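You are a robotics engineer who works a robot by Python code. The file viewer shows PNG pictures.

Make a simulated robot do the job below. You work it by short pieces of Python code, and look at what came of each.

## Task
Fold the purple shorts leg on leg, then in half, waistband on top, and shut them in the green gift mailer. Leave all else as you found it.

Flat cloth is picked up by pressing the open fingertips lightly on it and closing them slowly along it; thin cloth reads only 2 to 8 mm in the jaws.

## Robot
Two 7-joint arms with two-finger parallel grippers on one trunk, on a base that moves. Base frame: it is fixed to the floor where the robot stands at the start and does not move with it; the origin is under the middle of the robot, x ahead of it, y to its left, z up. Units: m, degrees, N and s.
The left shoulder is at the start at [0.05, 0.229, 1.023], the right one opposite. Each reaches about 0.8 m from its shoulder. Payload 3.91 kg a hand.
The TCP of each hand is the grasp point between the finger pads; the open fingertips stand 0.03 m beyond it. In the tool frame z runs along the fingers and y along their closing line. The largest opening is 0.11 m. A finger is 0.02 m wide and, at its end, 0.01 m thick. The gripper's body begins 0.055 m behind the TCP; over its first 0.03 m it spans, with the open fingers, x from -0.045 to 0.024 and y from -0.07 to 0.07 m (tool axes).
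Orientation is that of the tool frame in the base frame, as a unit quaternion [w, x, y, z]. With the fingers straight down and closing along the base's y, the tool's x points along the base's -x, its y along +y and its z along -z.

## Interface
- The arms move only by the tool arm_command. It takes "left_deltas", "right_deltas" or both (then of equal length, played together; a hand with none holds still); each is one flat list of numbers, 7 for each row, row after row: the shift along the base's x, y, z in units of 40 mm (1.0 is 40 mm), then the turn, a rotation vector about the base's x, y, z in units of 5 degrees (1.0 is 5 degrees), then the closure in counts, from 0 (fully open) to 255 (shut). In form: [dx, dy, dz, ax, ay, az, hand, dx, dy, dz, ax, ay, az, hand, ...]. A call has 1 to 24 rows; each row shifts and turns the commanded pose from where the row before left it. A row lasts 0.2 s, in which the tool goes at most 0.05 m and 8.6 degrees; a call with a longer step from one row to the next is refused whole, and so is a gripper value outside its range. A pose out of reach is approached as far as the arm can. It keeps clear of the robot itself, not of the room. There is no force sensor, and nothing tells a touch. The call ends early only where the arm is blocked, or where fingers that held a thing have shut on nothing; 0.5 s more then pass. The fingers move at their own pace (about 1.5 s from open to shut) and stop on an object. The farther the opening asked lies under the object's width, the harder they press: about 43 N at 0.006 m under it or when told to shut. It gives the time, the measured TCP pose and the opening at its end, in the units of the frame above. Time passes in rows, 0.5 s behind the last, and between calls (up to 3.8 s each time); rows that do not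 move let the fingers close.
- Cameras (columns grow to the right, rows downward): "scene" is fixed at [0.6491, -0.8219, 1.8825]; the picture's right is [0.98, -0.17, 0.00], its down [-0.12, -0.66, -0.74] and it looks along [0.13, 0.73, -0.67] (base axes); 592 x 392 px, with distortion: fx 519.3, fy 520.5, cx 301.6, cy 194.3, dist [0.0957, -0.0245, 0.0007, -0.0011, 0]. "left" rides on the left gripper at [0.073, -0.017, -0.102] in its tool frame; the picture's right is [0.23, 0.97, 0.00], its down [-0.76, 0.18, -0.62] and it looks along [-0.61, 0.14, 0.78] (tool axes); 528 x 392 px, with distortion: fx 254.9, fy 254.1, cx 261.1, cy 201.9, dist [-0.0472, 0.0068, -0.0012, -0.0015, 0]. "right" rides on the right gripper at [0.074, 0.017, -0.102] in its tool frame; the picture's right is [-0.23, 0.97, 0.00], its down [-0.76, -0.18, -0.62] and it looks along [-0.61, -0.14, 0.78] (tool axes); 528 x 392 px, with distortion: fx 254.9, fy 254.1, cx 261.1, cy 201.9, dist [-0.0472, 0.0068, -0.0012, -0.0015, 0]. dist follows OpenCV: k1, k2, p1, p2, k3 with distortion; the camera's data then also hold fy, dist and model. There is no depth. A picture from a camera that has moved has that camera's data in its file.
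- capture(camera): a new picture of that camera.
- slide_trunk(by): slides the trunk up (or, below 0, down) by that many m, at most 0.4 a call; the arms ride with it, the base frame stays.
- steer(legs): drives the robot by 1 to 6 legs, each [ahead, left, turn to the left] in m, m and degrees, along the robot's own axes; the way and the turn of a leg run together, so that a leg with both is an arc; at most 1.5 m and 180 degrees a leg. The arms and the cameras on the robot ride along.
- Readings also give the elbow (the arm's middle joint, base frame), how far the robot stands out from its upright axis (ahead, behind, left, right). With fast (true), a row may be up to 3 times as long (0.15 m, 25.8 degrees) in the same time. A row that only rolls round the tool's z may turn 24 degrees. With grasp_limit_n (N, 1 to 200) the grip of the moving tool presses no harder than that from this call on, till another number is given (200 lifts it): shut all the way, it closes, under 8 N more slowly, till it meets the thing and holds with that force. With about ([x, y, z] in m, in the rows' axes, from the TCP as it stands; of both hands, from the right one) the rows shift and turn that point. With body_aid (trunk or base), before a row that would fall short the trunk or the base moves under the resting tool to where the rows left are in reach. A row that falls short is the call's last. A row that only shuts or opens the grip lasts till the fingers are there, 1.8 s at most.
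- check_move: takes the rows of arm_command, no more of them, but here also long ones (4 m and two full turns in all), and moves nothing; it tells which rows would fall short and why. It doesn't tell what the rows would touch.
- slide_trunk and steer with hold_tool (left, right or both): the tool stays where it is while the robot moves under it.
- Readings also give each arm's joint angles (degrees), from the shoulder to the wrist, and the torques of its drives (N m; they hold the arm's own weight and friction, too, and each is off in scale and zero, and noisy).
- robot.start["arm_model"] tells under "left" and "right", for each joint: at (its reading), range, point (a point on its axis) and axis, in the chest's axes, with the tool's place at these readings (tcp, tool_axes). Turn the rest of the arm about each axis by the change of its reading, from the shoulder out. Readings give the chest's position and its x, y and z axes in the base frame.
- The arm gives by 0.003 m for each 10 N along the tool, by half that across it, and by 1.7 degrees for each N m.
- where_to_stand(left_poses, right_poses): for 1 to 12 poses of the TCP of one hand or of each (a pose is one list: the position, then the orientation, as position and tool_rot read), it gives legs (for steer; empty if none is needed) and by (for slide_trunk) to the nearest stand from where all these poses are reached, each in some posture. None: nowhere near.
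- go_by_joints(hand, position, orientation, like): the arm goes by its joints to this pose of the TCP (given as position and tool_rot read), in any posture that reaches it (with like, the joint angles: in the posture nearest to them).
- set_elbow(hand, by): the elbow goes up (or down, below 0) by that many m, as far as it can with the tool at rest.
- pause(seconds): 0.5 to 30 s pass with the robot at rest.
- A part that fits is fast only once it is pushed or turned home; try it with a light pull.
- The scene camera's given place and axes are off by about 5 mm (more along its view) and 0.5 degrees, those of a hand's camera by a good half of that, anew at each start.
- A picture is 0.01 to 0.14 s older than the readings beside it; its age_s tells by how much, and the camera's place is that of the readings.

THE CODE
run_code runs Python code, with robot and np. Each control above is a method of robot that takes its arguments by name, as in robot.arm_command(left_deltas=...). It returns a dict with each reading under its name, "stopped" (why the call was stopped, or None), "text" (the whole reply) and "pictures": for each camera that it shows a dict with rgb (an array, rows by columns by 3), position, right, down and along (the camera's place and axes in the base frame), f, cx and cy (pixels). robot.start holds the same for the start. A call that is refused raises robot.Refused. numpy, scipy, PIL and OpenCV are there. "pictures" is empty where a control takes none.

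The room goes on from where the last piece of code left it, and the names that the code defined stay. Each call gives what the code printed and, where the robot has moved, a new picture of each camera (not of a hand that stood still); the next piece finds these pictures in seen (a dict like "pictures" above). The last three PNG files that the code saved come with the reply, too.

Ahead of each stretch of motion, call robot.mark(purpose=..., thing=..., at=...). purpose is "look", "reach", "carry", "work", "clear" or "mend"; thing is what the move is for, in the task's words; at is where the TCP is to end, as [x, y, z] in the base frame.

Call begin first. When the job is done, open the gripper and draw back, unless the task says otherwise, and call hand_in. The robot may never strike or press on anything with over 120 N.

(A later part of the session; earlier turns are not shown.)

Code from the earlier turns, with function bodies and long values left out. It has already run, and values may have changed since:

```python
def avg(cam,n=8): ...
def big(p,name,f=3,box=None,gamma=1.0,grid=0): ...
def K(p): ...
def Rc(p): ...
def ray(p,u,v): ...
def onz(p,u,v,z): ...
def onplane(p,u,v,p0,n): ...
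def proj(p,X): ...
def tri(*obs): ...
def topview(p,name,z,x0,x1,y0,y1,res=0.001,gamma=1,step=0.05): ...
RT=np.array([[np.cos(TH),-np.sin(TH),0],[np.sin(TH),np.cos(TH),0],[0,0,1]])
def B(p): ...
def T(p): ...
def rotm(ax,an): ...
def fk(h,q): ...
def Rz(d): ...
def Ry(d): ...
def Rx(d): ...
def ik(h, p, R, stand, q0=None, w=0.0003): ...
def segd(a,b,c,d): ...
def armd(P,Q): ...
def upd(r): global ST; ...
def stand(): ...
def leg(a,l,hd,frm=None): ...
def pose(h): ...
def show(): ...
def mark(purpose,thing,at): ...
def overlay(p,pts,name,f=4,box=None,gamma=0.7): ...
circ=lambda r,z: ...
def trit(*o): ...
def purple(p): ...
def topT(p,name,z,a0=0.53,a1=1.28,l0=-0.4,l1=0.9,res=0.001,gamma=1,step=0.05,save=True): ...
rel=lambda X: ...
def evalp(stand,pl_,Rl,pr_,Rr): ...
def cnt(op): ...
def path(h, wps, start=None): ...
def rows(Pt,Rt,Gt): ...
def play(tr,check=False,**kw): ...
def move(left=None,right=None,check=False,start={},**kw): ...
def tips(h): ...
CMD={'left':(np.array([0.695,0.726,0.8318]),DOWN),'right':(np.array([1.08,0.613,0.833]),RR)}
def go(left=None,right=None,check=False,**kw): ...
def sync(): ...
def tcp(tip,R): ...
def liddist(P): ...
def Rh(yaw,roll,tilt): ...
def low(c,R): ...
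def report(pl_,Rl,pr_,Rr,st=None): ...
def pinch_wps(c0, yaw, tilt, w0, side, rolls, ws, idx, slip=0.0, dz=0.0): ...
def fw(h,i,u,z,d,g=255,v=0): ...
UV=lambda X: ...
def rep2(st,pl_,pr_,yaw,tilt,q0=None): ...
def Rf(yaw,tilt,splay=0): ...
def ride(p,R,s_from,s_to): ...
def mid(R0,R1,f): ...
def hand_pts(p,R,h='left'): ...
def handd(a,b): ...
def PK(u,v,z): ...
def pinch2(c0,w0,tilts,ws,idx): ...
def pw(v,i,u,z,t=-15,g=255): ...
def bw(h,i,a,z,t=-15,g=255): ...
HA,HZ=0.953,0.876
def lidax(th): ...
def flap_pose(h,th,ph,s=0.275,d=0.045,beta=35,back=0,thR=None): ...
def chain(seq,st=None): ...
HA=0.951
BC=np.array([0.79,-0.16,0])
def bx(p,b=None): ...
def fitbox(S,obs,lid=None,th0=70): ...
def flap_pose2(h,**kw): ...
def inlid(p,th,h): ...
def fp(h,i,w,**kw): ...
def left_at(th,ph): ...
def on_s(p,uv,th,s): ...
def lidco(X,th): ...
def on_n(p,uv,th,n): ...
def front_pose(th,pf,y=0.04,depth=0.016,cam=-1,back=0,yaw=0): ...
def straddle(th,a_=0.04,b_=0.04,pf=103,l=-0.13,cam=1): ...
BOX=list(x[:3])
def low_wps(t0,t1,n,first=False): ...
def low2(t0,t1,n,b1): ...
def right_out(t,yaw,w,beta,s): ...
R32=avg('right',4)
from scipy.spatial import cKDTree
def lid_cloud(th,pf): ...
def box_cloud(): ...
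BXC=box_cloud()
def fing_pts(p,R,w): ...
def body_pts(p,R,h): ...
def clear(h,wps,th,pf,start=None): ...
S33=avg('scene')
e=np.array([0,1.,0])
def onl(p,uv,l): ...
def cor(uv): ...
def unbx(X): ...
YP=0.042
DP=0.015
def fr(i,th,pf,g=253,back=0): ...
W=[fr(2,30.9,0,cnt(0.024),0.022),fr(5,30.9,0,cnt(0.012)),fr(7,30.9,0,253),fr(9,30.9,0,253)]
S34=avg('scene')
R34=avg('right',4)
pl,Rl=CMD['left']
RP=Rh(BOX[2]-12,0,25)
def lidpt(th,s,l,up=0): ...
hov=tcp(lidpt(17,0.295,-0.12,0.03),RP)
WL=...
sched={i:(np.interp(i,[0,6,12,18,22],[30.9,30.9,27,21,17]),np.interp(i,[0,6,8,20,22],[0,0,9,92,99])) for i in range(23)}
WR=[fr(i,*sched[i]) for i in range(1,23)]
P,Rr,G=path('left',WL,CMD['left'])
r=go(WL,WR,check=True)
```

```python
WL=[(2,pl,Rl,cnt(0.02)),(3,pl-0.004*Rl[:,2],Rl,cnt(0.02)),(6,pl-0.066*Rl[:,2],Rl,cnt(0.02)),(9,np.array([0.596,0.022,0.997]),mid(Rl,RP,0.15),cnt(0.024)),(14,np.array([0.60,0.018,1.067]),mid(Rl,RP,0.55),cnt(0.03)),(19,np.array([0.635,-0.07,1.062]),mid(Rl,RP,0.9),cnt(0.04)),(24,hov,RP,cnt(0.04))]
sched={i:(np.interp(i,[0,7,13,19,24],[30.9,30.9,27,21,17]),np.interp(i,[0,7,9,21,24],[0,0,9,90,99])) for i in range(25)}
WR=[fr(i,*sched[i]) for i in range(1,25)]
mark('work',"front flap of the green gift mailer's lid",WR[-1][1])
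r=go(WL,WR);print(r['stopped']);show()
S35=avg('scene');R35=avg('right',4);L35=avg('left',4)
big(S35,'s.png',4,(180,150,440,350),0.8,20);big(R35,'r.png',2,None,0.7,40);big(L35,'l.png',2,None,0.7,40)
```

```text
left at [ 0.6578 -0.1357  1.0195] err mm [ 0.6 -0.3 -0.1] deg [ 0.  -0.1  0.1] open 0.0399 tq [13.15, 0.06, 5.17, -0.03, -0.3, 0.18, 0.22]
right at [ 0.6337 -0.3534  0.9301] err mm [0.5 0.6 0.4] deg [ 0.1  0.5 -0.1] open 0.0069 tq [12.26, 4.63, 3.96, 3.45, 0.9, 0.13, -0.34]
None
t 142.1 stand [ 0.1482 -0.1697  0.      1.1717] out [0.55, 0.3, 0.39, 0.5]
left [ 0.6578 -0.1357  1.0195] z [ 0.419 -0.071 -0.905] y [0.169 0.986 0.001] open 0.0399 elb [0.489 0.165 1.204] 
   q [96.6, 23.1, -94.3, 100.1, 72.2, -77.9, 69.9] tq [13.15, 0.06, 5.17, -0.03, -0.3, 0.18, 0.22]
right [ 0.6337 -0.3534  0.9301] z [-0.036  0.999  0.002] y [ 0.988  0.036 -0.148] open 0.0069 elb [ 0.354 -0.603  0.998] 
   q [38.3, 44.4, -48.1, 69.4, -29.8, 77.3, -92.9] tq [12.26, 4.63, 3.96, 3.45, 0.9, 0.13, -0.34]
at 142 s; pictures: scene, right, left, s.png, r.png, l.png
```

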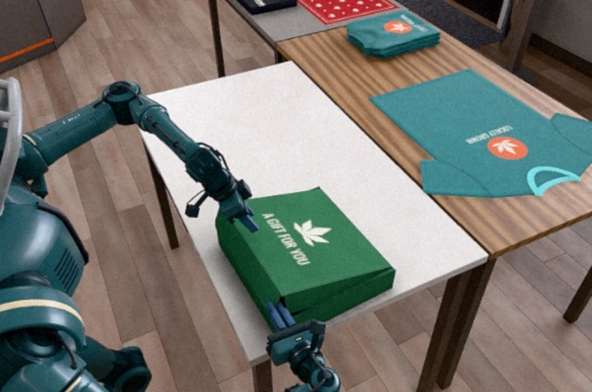

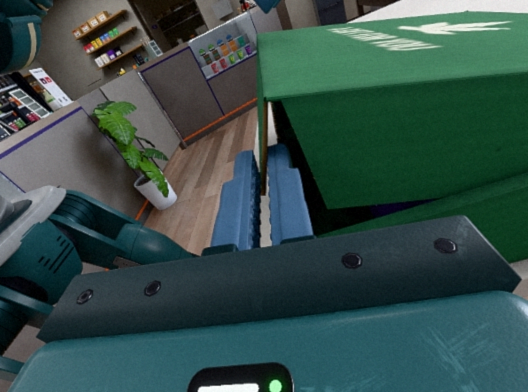

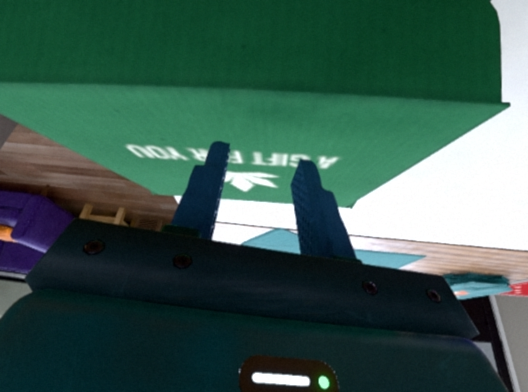

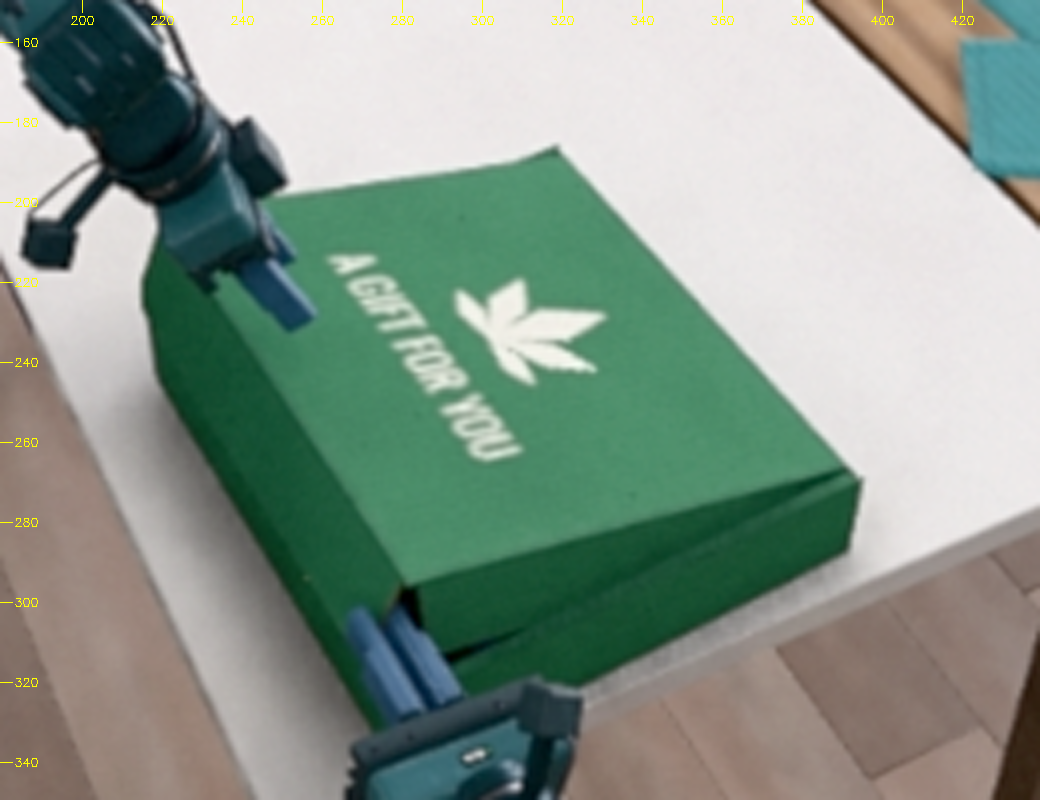

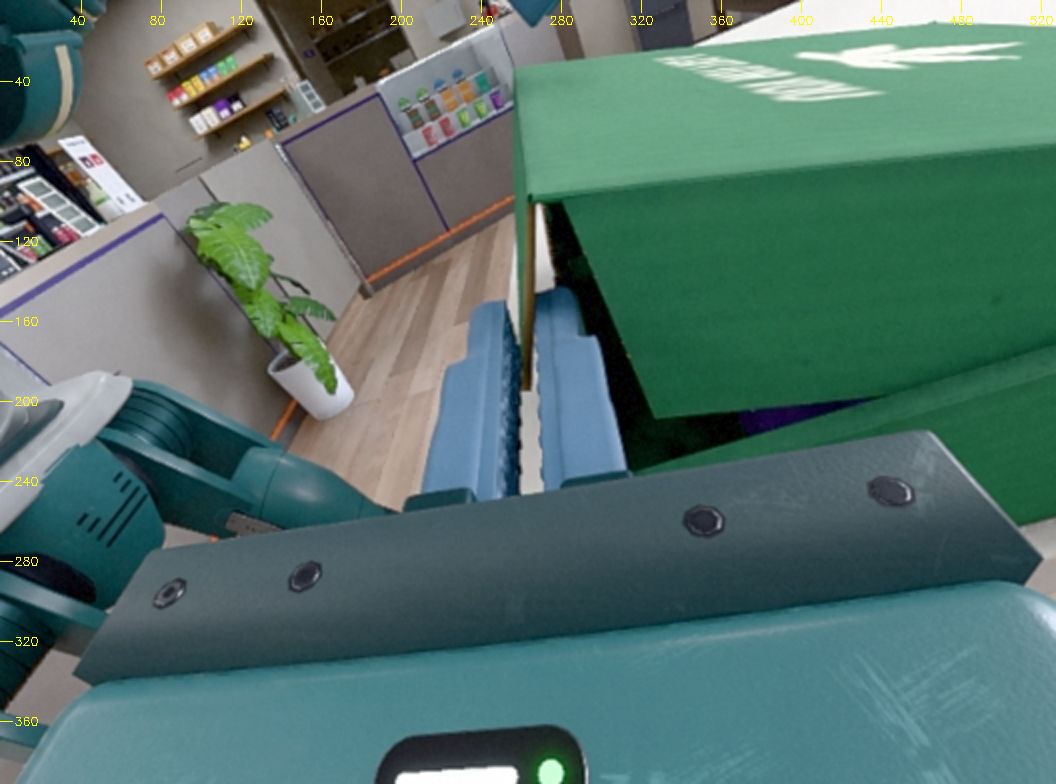

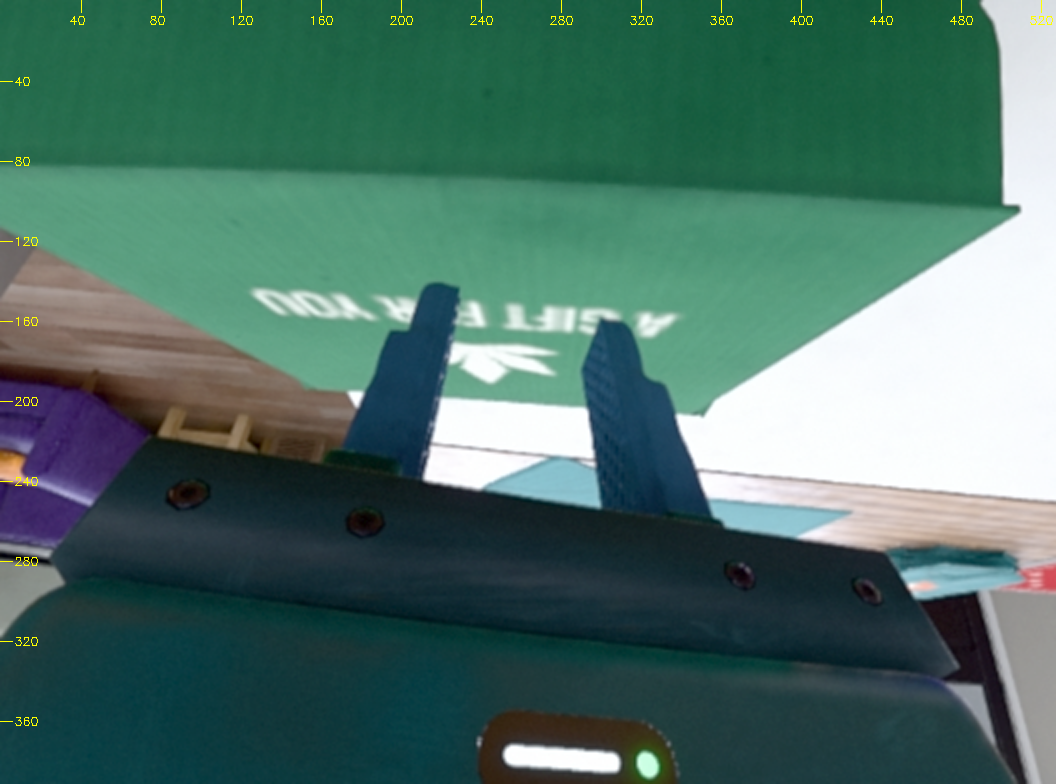

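```python
big(S35,'s.png',8,(200,190,310,345),0.5,10);big(S35,'s2.png',8,(295,175,410,320),0.55,10);big(R35,'r.png',5,(215,20,400,260),0.5,10)
```

```text
at 142 s; pictures: s.png, s2.png, r.png
```

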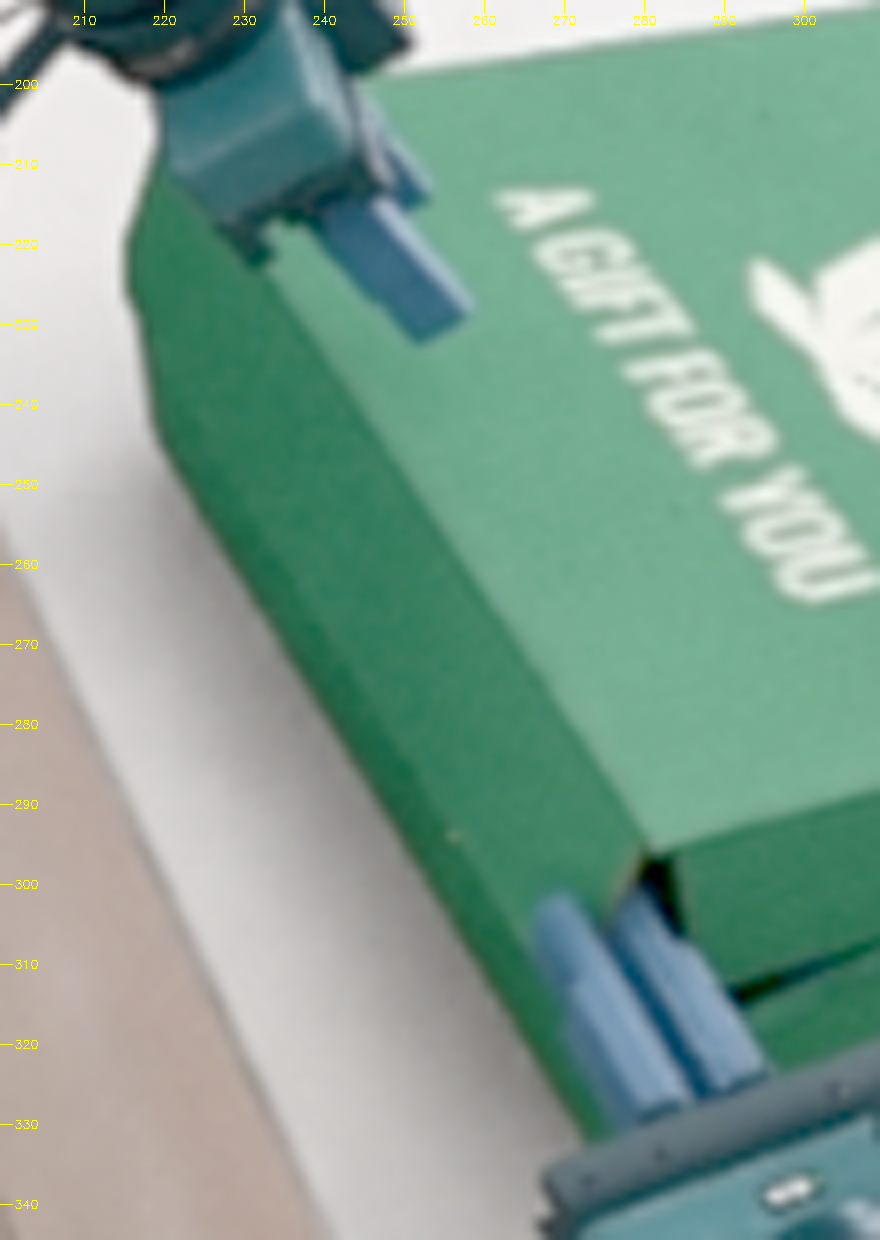

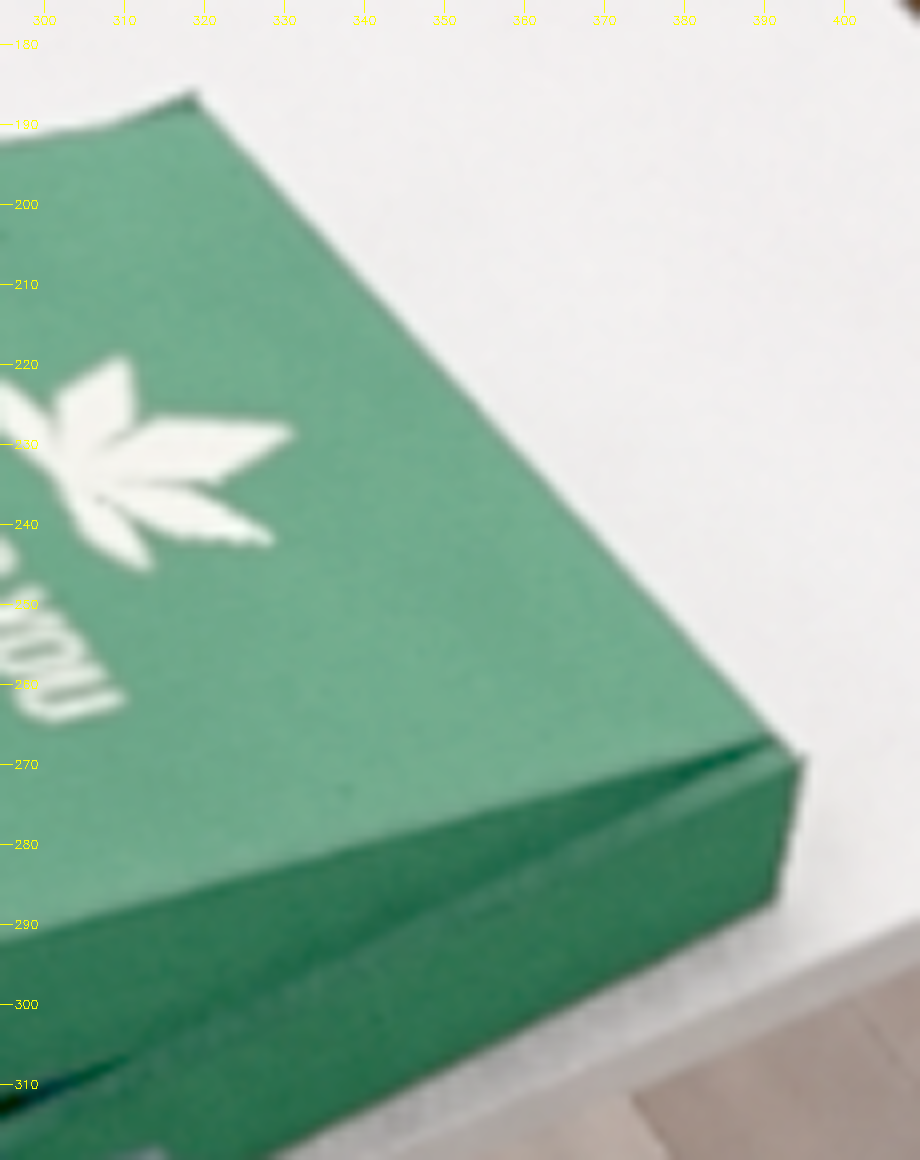

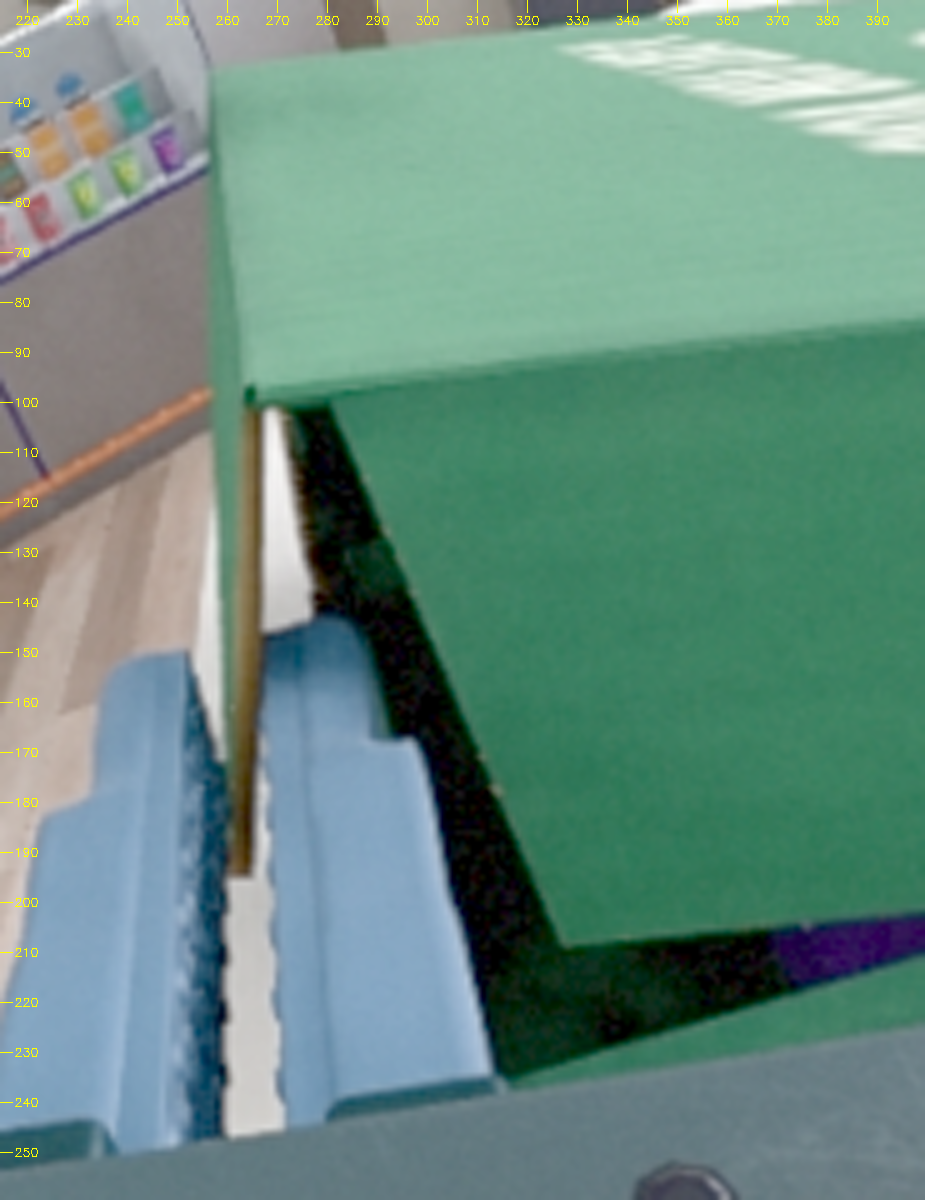

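```python
xa=fitbox(S33,{'BRt':(392.8,273),'BRb':(389.5,291),'FLb':(217.7,245.5),'BLt':(319,187.7)})
xb=fitbox(S35,{'BRt':(394.8,269.3),'BRb':(391.5,287.7),'FLb':(218.5,243.5),'BLt':(318.6,186)})
BOX33=list(BOX);BOX[:]=list(np.array(BOX33)+xb[:3]-xa[:3]);print(BOX);ey=RT@Rz(BOX[2])@e
def meas(P_,items,th):
    out={}
    for n,uv,l in items:
        X=onl(P_,cor(uv),l);out[n]=unbx(X);print(n,'box',unbx(X).round(4),'lid',lidco(X,th),'tool',((X-pose('right')[0])@pose('right')[1]).round(4))
    return out
m=meas(R35,[('crease',(264.7,98.5),-0.3237),('far crease',(257,33.5),0.005),('e0',(265.2,103),-0.32),('e1',(264.2,145),-0.32),('tip',(262.7,194.5),-0.312),('sf0',(281,100.5),-0.325),('sf1',(327,209),-0.329),('lid',(399,83),-0.3237)],17)
for uv in[(271,102),(278.5,140)]: print('wall',unbx(T(onplane(R35,*cor(uv),[0,0,0.875],[0,0,1]))).round(4))
for uv in[(315,236),(399,211)]: print('rwall',unbx(T(onplane(R35,*cor(uv),[0,0,0.875],[0,0,1]))).round(4))
d=m['tip']-m['e0'];print('flap dir',np.degrees(np.arctan2(-d[2],-d[0])))
```

```text
[-0.0072 -0.0151  2.5088 70.    ] [ 0.1 -0.3  0.4  0.2 -1.  -0.4  0.4  0.3  0. ]
[ 0.0002 -0.01    3.3991 70.    ] [-0.3 -0.3 -0.  -0.2 -0.5  0.5  0.9  0.   0. ]
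[np.float64(0.0003705826541413786), np.float64(-0.008139711177167991), np.float64(3.0420964412957305)]
crease box [ 0.6398 -0.3237  0.9665] lid [ 0.324   0.0045 -0.3237] tool [0.0383 0.0103 0.0133]
far crease box [0.6339 0.005  0.9677] lid [0.33   0.0051 0.005 ] tool [ 0.0373 -0.0011  0.3419]
e0 box [ 0.639  -0.32    0.9635] lid [ 0.324   0.0076 -0.32  ] tool [0.0352 0.0098 0.017 ]
e1 box [ 0.6307 -0.32    0.944 ] lid [ 0.3262  0.0286 -0.32  ] tool [0.0147 0.0045 0.0168]
tip box [ 0.616  -0.312   0.9094] lid [ 0.3301  0.066  -0.312 ] tool [-0.0218 -0.005   0.0245]
sf0 box [ 0.6463 -0.325   0.9634] lid [ 0.317   0.0055 -0.325 ] tool [0.0362 0.0171 0.0121]
sf1 box [ 0.6506 -0.329   0.8977] lid [ 0.2936  0.067  -0.329 ] tool [-0.0281  0.0312  0.0081]
lid box [ 0.6966 -0.3237  0.9513] lid [ 0.2654  0.0024 -0.3237] tool [0.0317 0.0686 0.0142]
wall [ 0.6194 -0.0263  0.875 ]
wall [ 0.623  -0.1701  0.875 ]
rwall [ 0.6382 -0.3255  0.875 ]
rwall [ 0.6913 -0.3246  0.875 ]
flap dir 66.98170480064327
at 142 s; pictures: none, as the robot has not moved
```

```python
Cr=bx(m['crease']);BOX[2]=3.4
BOX[0]+=(Cr-bx(np.array([HA,-0.3237,HZ])+0.324*lidax(16.2)[0]))[0];BOX[1]+=(Cr-bx(np.array([HA,-0.3237,HZ])+0.324*lidax(16.2)[0]))[1]
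SF=0.324;YP=0.0395;ey=RT@Rz(BOX[2])@e;print(BOX,Cr,bx(np.array([HA,-0.3237,HZ])+0.324*lidax(16.2)[0]))
DP=0.0135
def fr2(i,th,pf,lag,g=253,back=0):
    p,_=front_pose(th,pf,y=YP,depth=DP,back=back);_,R=front_pose(th,pf+lag);return (i,p,R,g)
print(CMD['right'][0],fr2(0,16.2,84,14)[1])
WR=[fr2(3,15.8,93,7),fr2(6,14.4,100,3.5),fr2(7,14.4,100,3.5)]
mark('work',"front flap of the green gift mailer's lid",WR[-1][1])
r=go(None,WR,grasp_limit_n=25);print(r['stopped'])
S36=avg('scene');R36=avg('right',4)
big(S36,'s.png',4,(180,150,440,350),0.8,20);big(R36,'r.png',5,(215,20,400,260),0.5,10)
```

```text
[np.float64(-0.0007239677764225667), np.float64(-0.007261927924860129), 3.4] [ 0.6491 -0.3396  0.9665] [ 0.6491 -0.3396  0.9664]
[ 0.6333 -0.354   0.9297] [ 0.635  -0.3532  0.9298]
right at [ 0.6446 -0.3524  0.917 ] err mm [ 0.4  0.3 -0.2] deg [-0.1  0.6 -0.1] open 0.0021 tq [12.79, 4.1, 3.86, 3.78, 1.07, 0.5, -0.46]
None
at 144 s; pictures: scene, right, s.png, r.png
```

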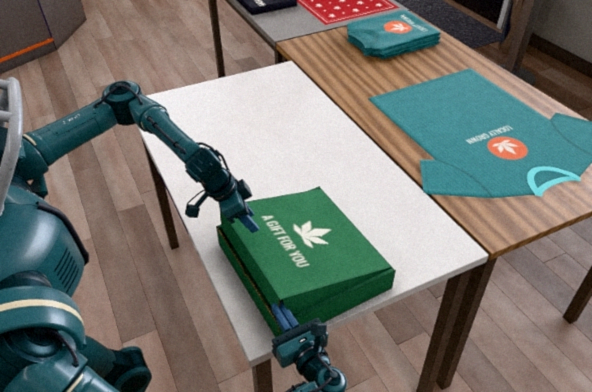

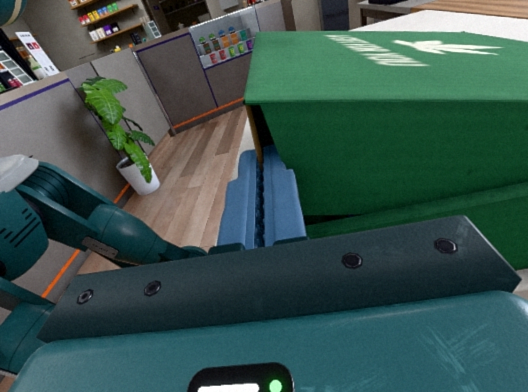

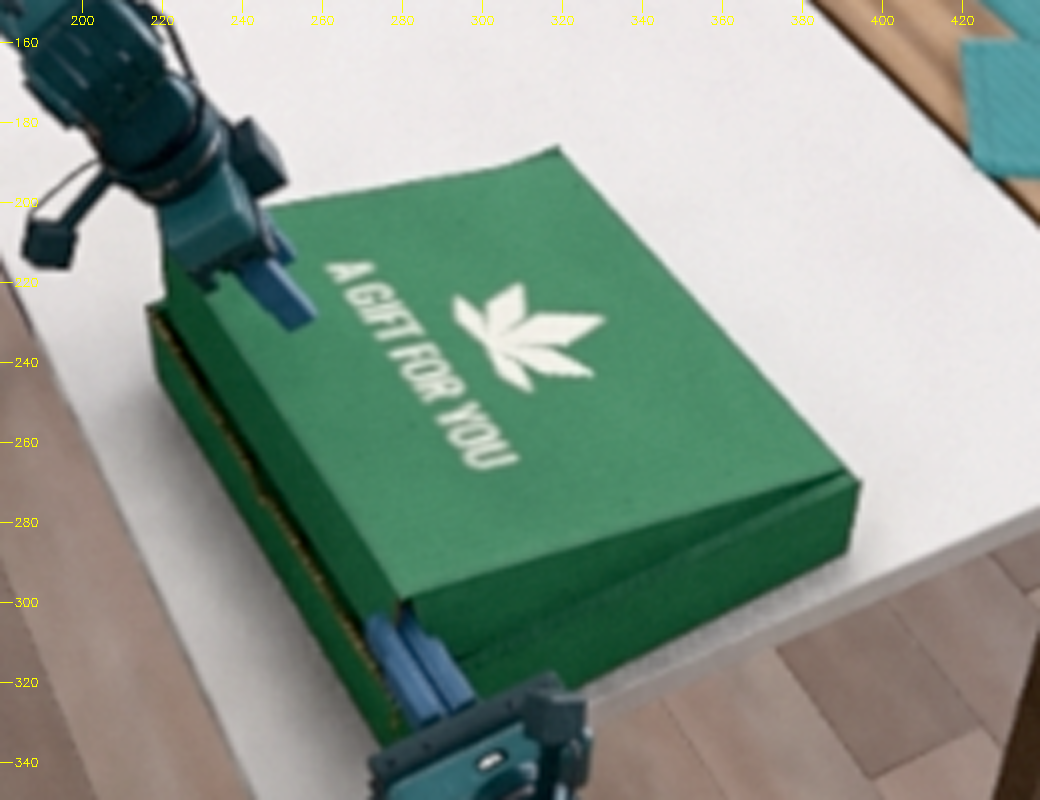

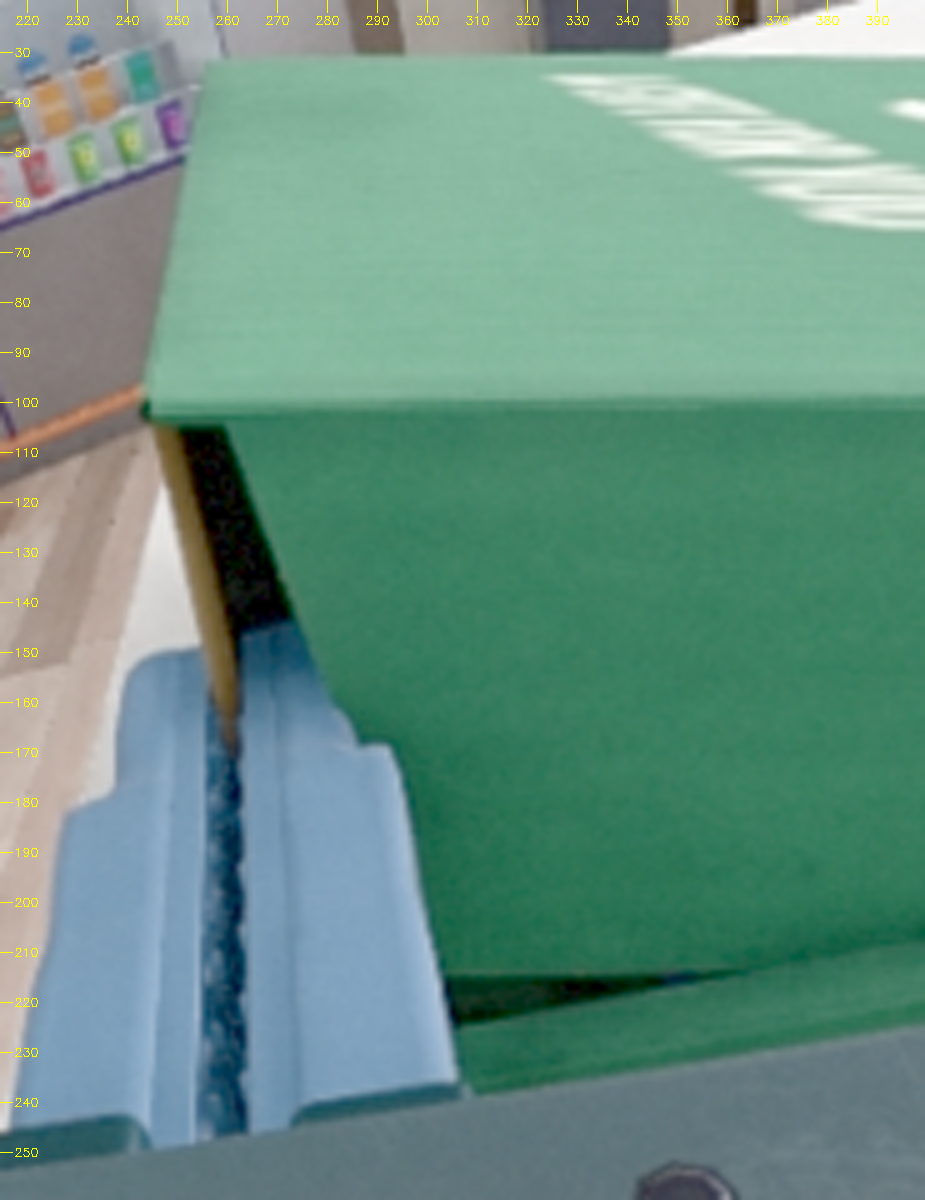

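```python
L36=avg('left',4);big(L36,'l.png',2,None,0.6,20);big(S36,'s.png',8,(200,190,310,345),0.5,10)
m2=meas(R36,[('crease',(244,101.5),-0.3237),('far crease',(255.5,32),0.005),('e0',(247.8,106),-0.32),('e1',(259,150),-0.32),('lid',(399,100),-0.3237)],14.4)
for uv in[(305,224.5),(399,207.5)]: print('rwall',unbx(T(onplane(R36,*cor(uv),[0,0,0.875],[0,0,1]))).round(4))
pL,RL=pose('left')
for s in(-1,1): print(s,proj(L36,B(pL+RL@np.array([0.01,s*0.02,0.03])))[0].round(1))
for l in(0.004,-0.1,-0.2): print(l,proj(L36,B(bx(np.array([HA,l,HZ])+SF*lidax(14.4)[0])))[0].round(1))
```

```text
crease box [ 0.6366 -0.3237  0.9565] lid [ 0.3246  0.0002 -0.3237] tool [0.0395 0.001  0.0125]
far crease box [0.6329 0.005  0.957 ] lid [0.3283 0.0007 0.005 ] tool [ 0.0401 -0.0032  0.3412]
e0 box [ 0.6371 -0.32    0.9531] lid [ 0.3232  0.0034 -0.32  ] tool [0.0361 0.0015 0.0162]
e1 box [ 0.6361 -0.32    0.9301] lid [ 0.3185  0.026  -0.32  ] tool [0.0131 0.0011 0.0162]
lid box [ 0.7034 -0.3237  0.9403] lid [ 0.2558 -0.0007 -0.3237] tool [0.025  0.0682 0.0126]
rwall [ 0.6506 -0.3237  0.875 ]
rwall [ 0.7071 -0.3243  0.875 ]
-1 [230.5 138.9]
1 [298.8 153.6]
0.004 [507.9  83. ]
-0.1 [310.2  69.6]
-0.2 [129.5  62.9]
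at 144 s; pictures: l.png, s.png
```

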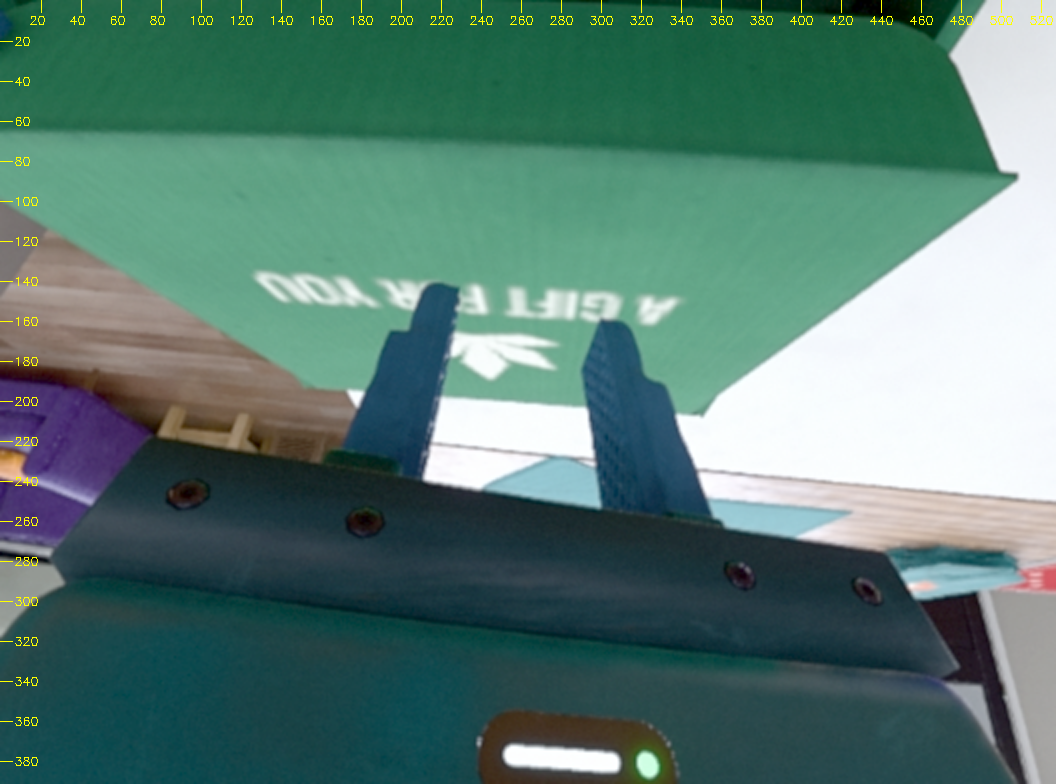

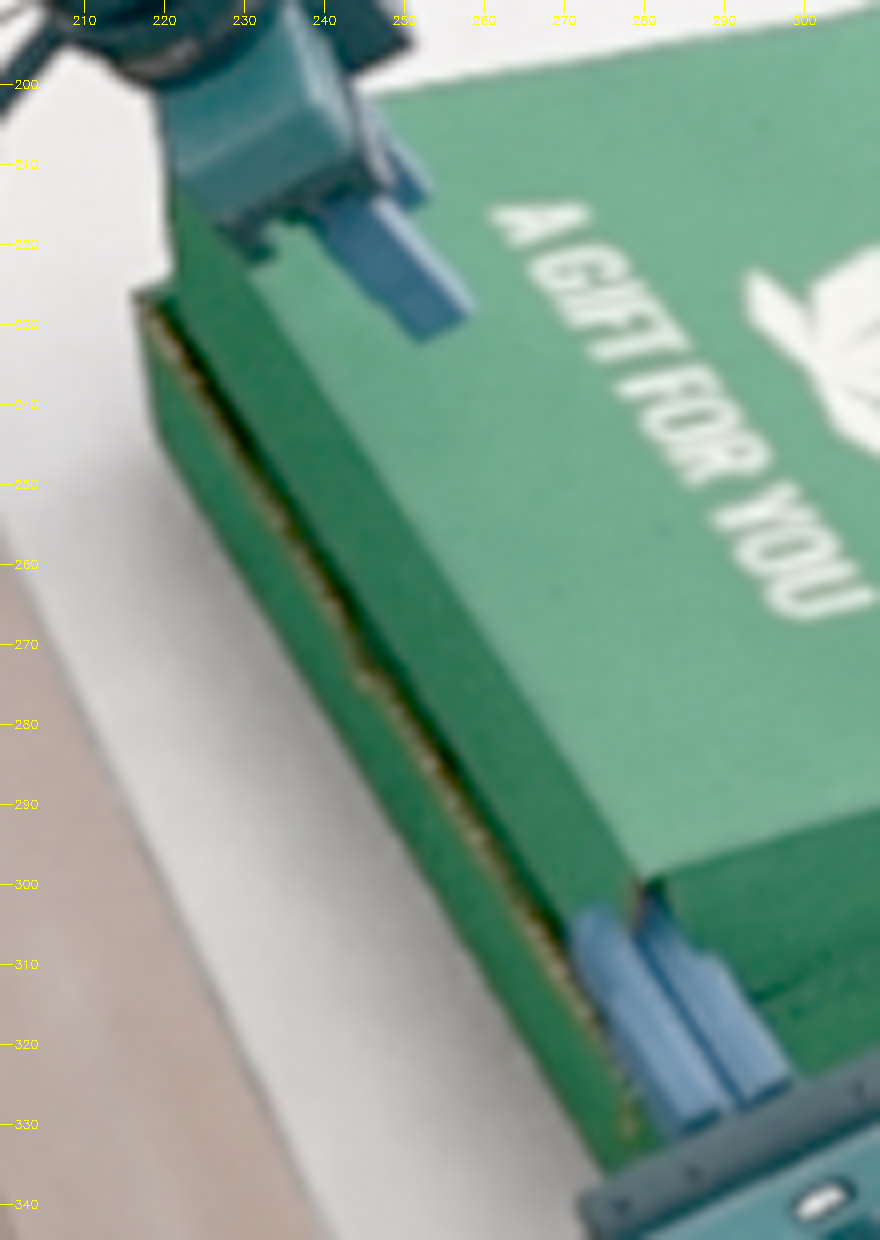

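```python
RP2=Rh(BOX[2]-12,0,12)
def ltop(i,th,up,s=0.298,l=-0.135,R=RP2): return (i,tcp(lidpt(th,s,l,up+0.0045),R),R,cnt(0.04))
WR=[fr2(4,11.4,99,3.5),fr2(7,9.4,96.5,3.5),fr2(9,9.4,96.5,3.5)]
WL=[ltop(5,10.5,0.02,R=mid(RP,RP2,0.7)),ltop(9,9.4,0.001)]
r=go(WL,WR,check=True)
if 'every row is in reach' in r['text']:
    mark('work',"front flap of the green gift mailer's lid",WR[-1][1])
    r=go(WL,WR);print(r['stopped'])
    S37=avg('scene');R37=avg('right',4);L37=avg('left',4)
    big(S37,'s.png',5,(195,170,405,350),0.6,20);big(R37,'r.png',2,None,0.6,20);big(L37,'l.png',2,None,0.6,20)
```

```text
left_deltas max step 0.008447297260432753 1.8283336637648828
right_deltas max step 0.004706935353314884 0.5000000000000072
every row is in reach
left at [ 0.6505 -0.1487  0.9608] err mm [ 0.5  0.5 -0.1] deg [-0.2 -0.  -0.2] open 0.0399 tq [12.93, -0.64, 5.08, 0.48, -0.14, 0.12, 0.25]
right at [ 0.64   -0.3527  0.8916] err mm [0.6 0.3 2.1] deg [0.1 0.1 0. ] open 0.0021 tq [10.57, 3.37, 1.76, 2.65, 0.21, 0.38, -0.2]
None
at 146 s; pictures: scene, right, left, s.png, r.png, l.png
```

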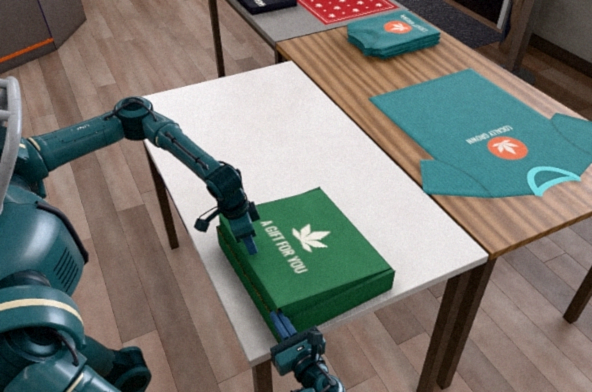

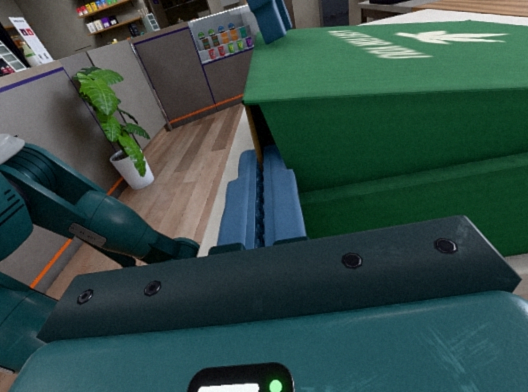

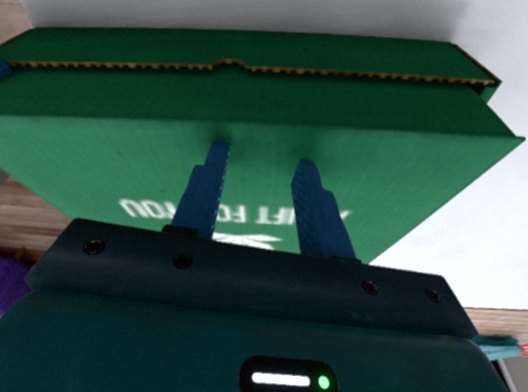

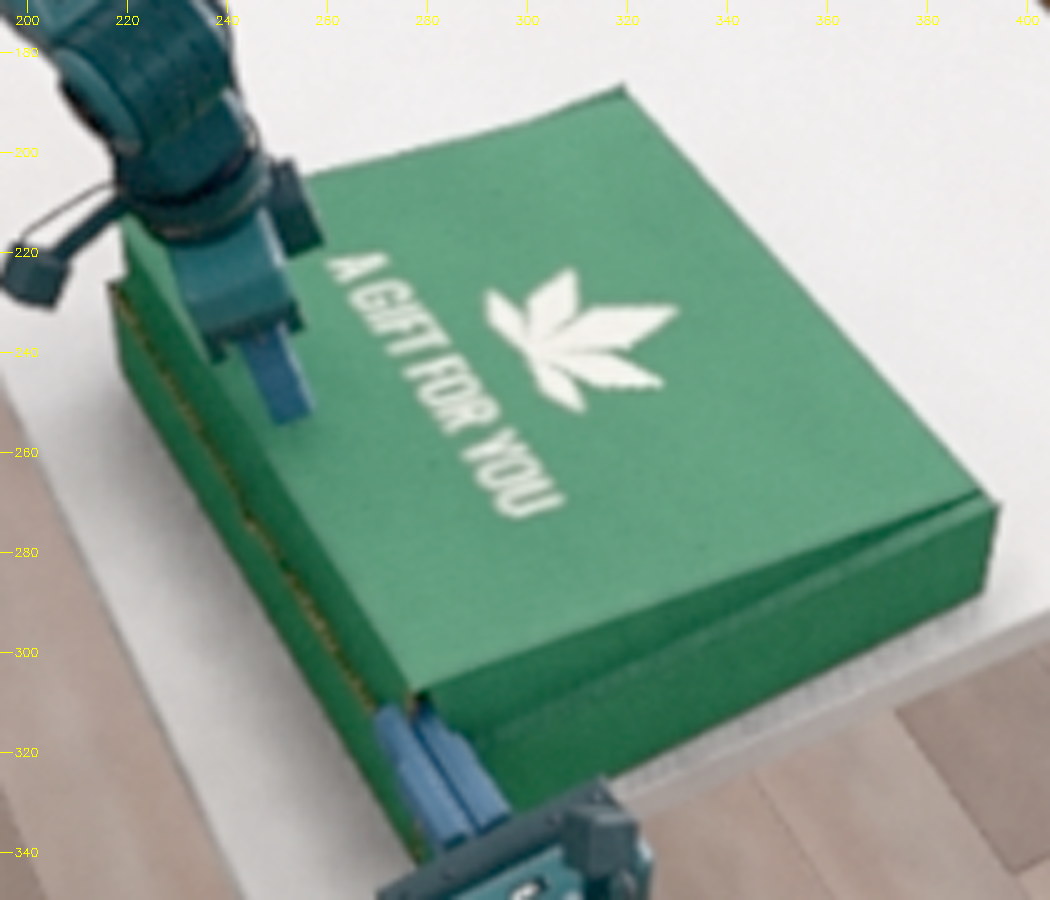

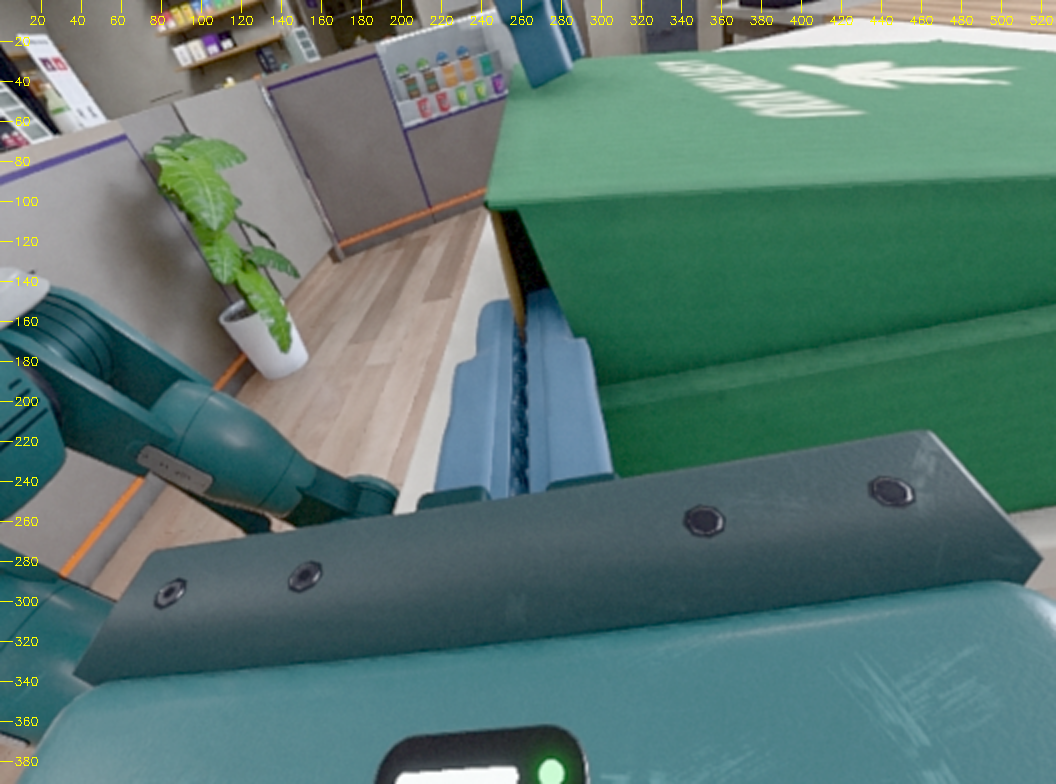

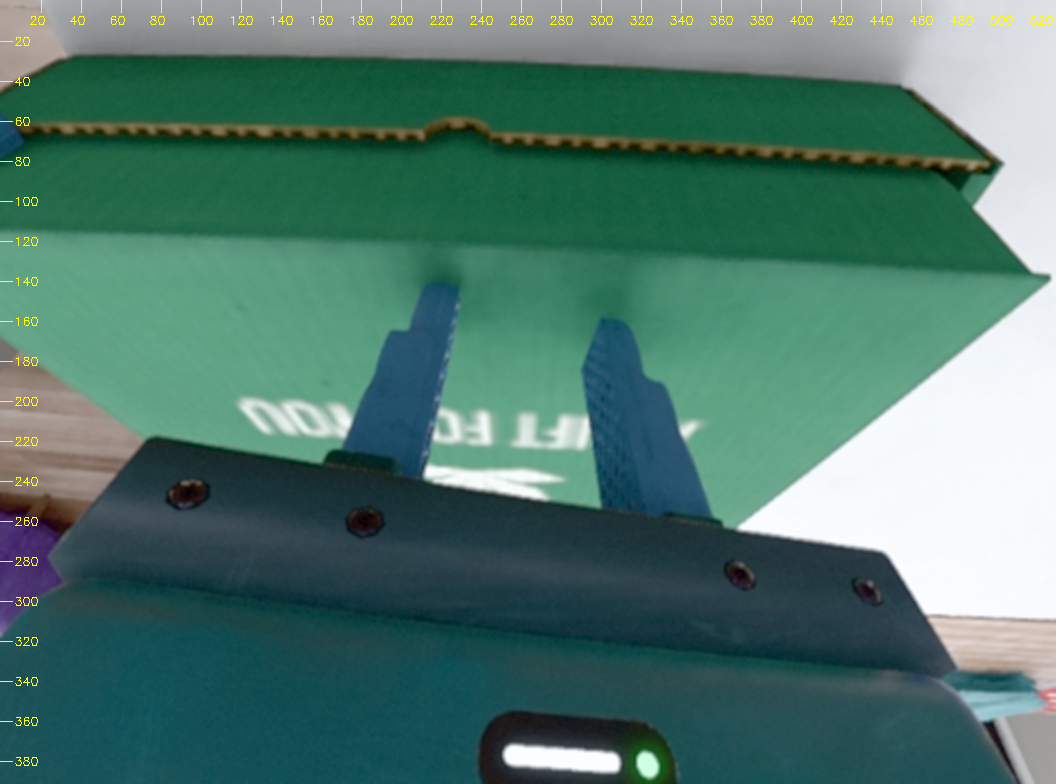

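```python
pr,Rr0=CMD['right'];da=Rz(BOX[2])@np.array([1,0,0.]);zz=np.array([0,0,1.])
p1=pr-0.0025*da+0.003*zz
WR=[(2,p1,Rr0,cnt(0.008)),(4,p1+0.0015*zz,Rr0,cnt(0.008)),(8,p1+0.002*zz-0.045*Rr0[:,2],Rr0,cnt(0.008))]
mark('clear',"front flap of the green gift mailer's lid",WR[-1][1])
r=go(None,WR);print(r['stopped'])
S38=avg('scene');R38=avg('right',4);L38=avg('left',4)
big(S38,'s.png',5,(195,170,405,350),0.6,20);big(R38,'r.png',2,None,0.6,20);big(L38,'l.png',2,None,0.6,20)
```

```text
right at [ 0.6392 -0.3985  0.8949] err mm [-0.3 -0.5  0.4] deg [0.  0.1 0.1] open 0.0084 tq [12.66, 4.48, 3.18, 3.11, 0.99, 0.28, -0.01]
None
at 148 s; pictures: scene, right, s.png, r.png, l.png
```

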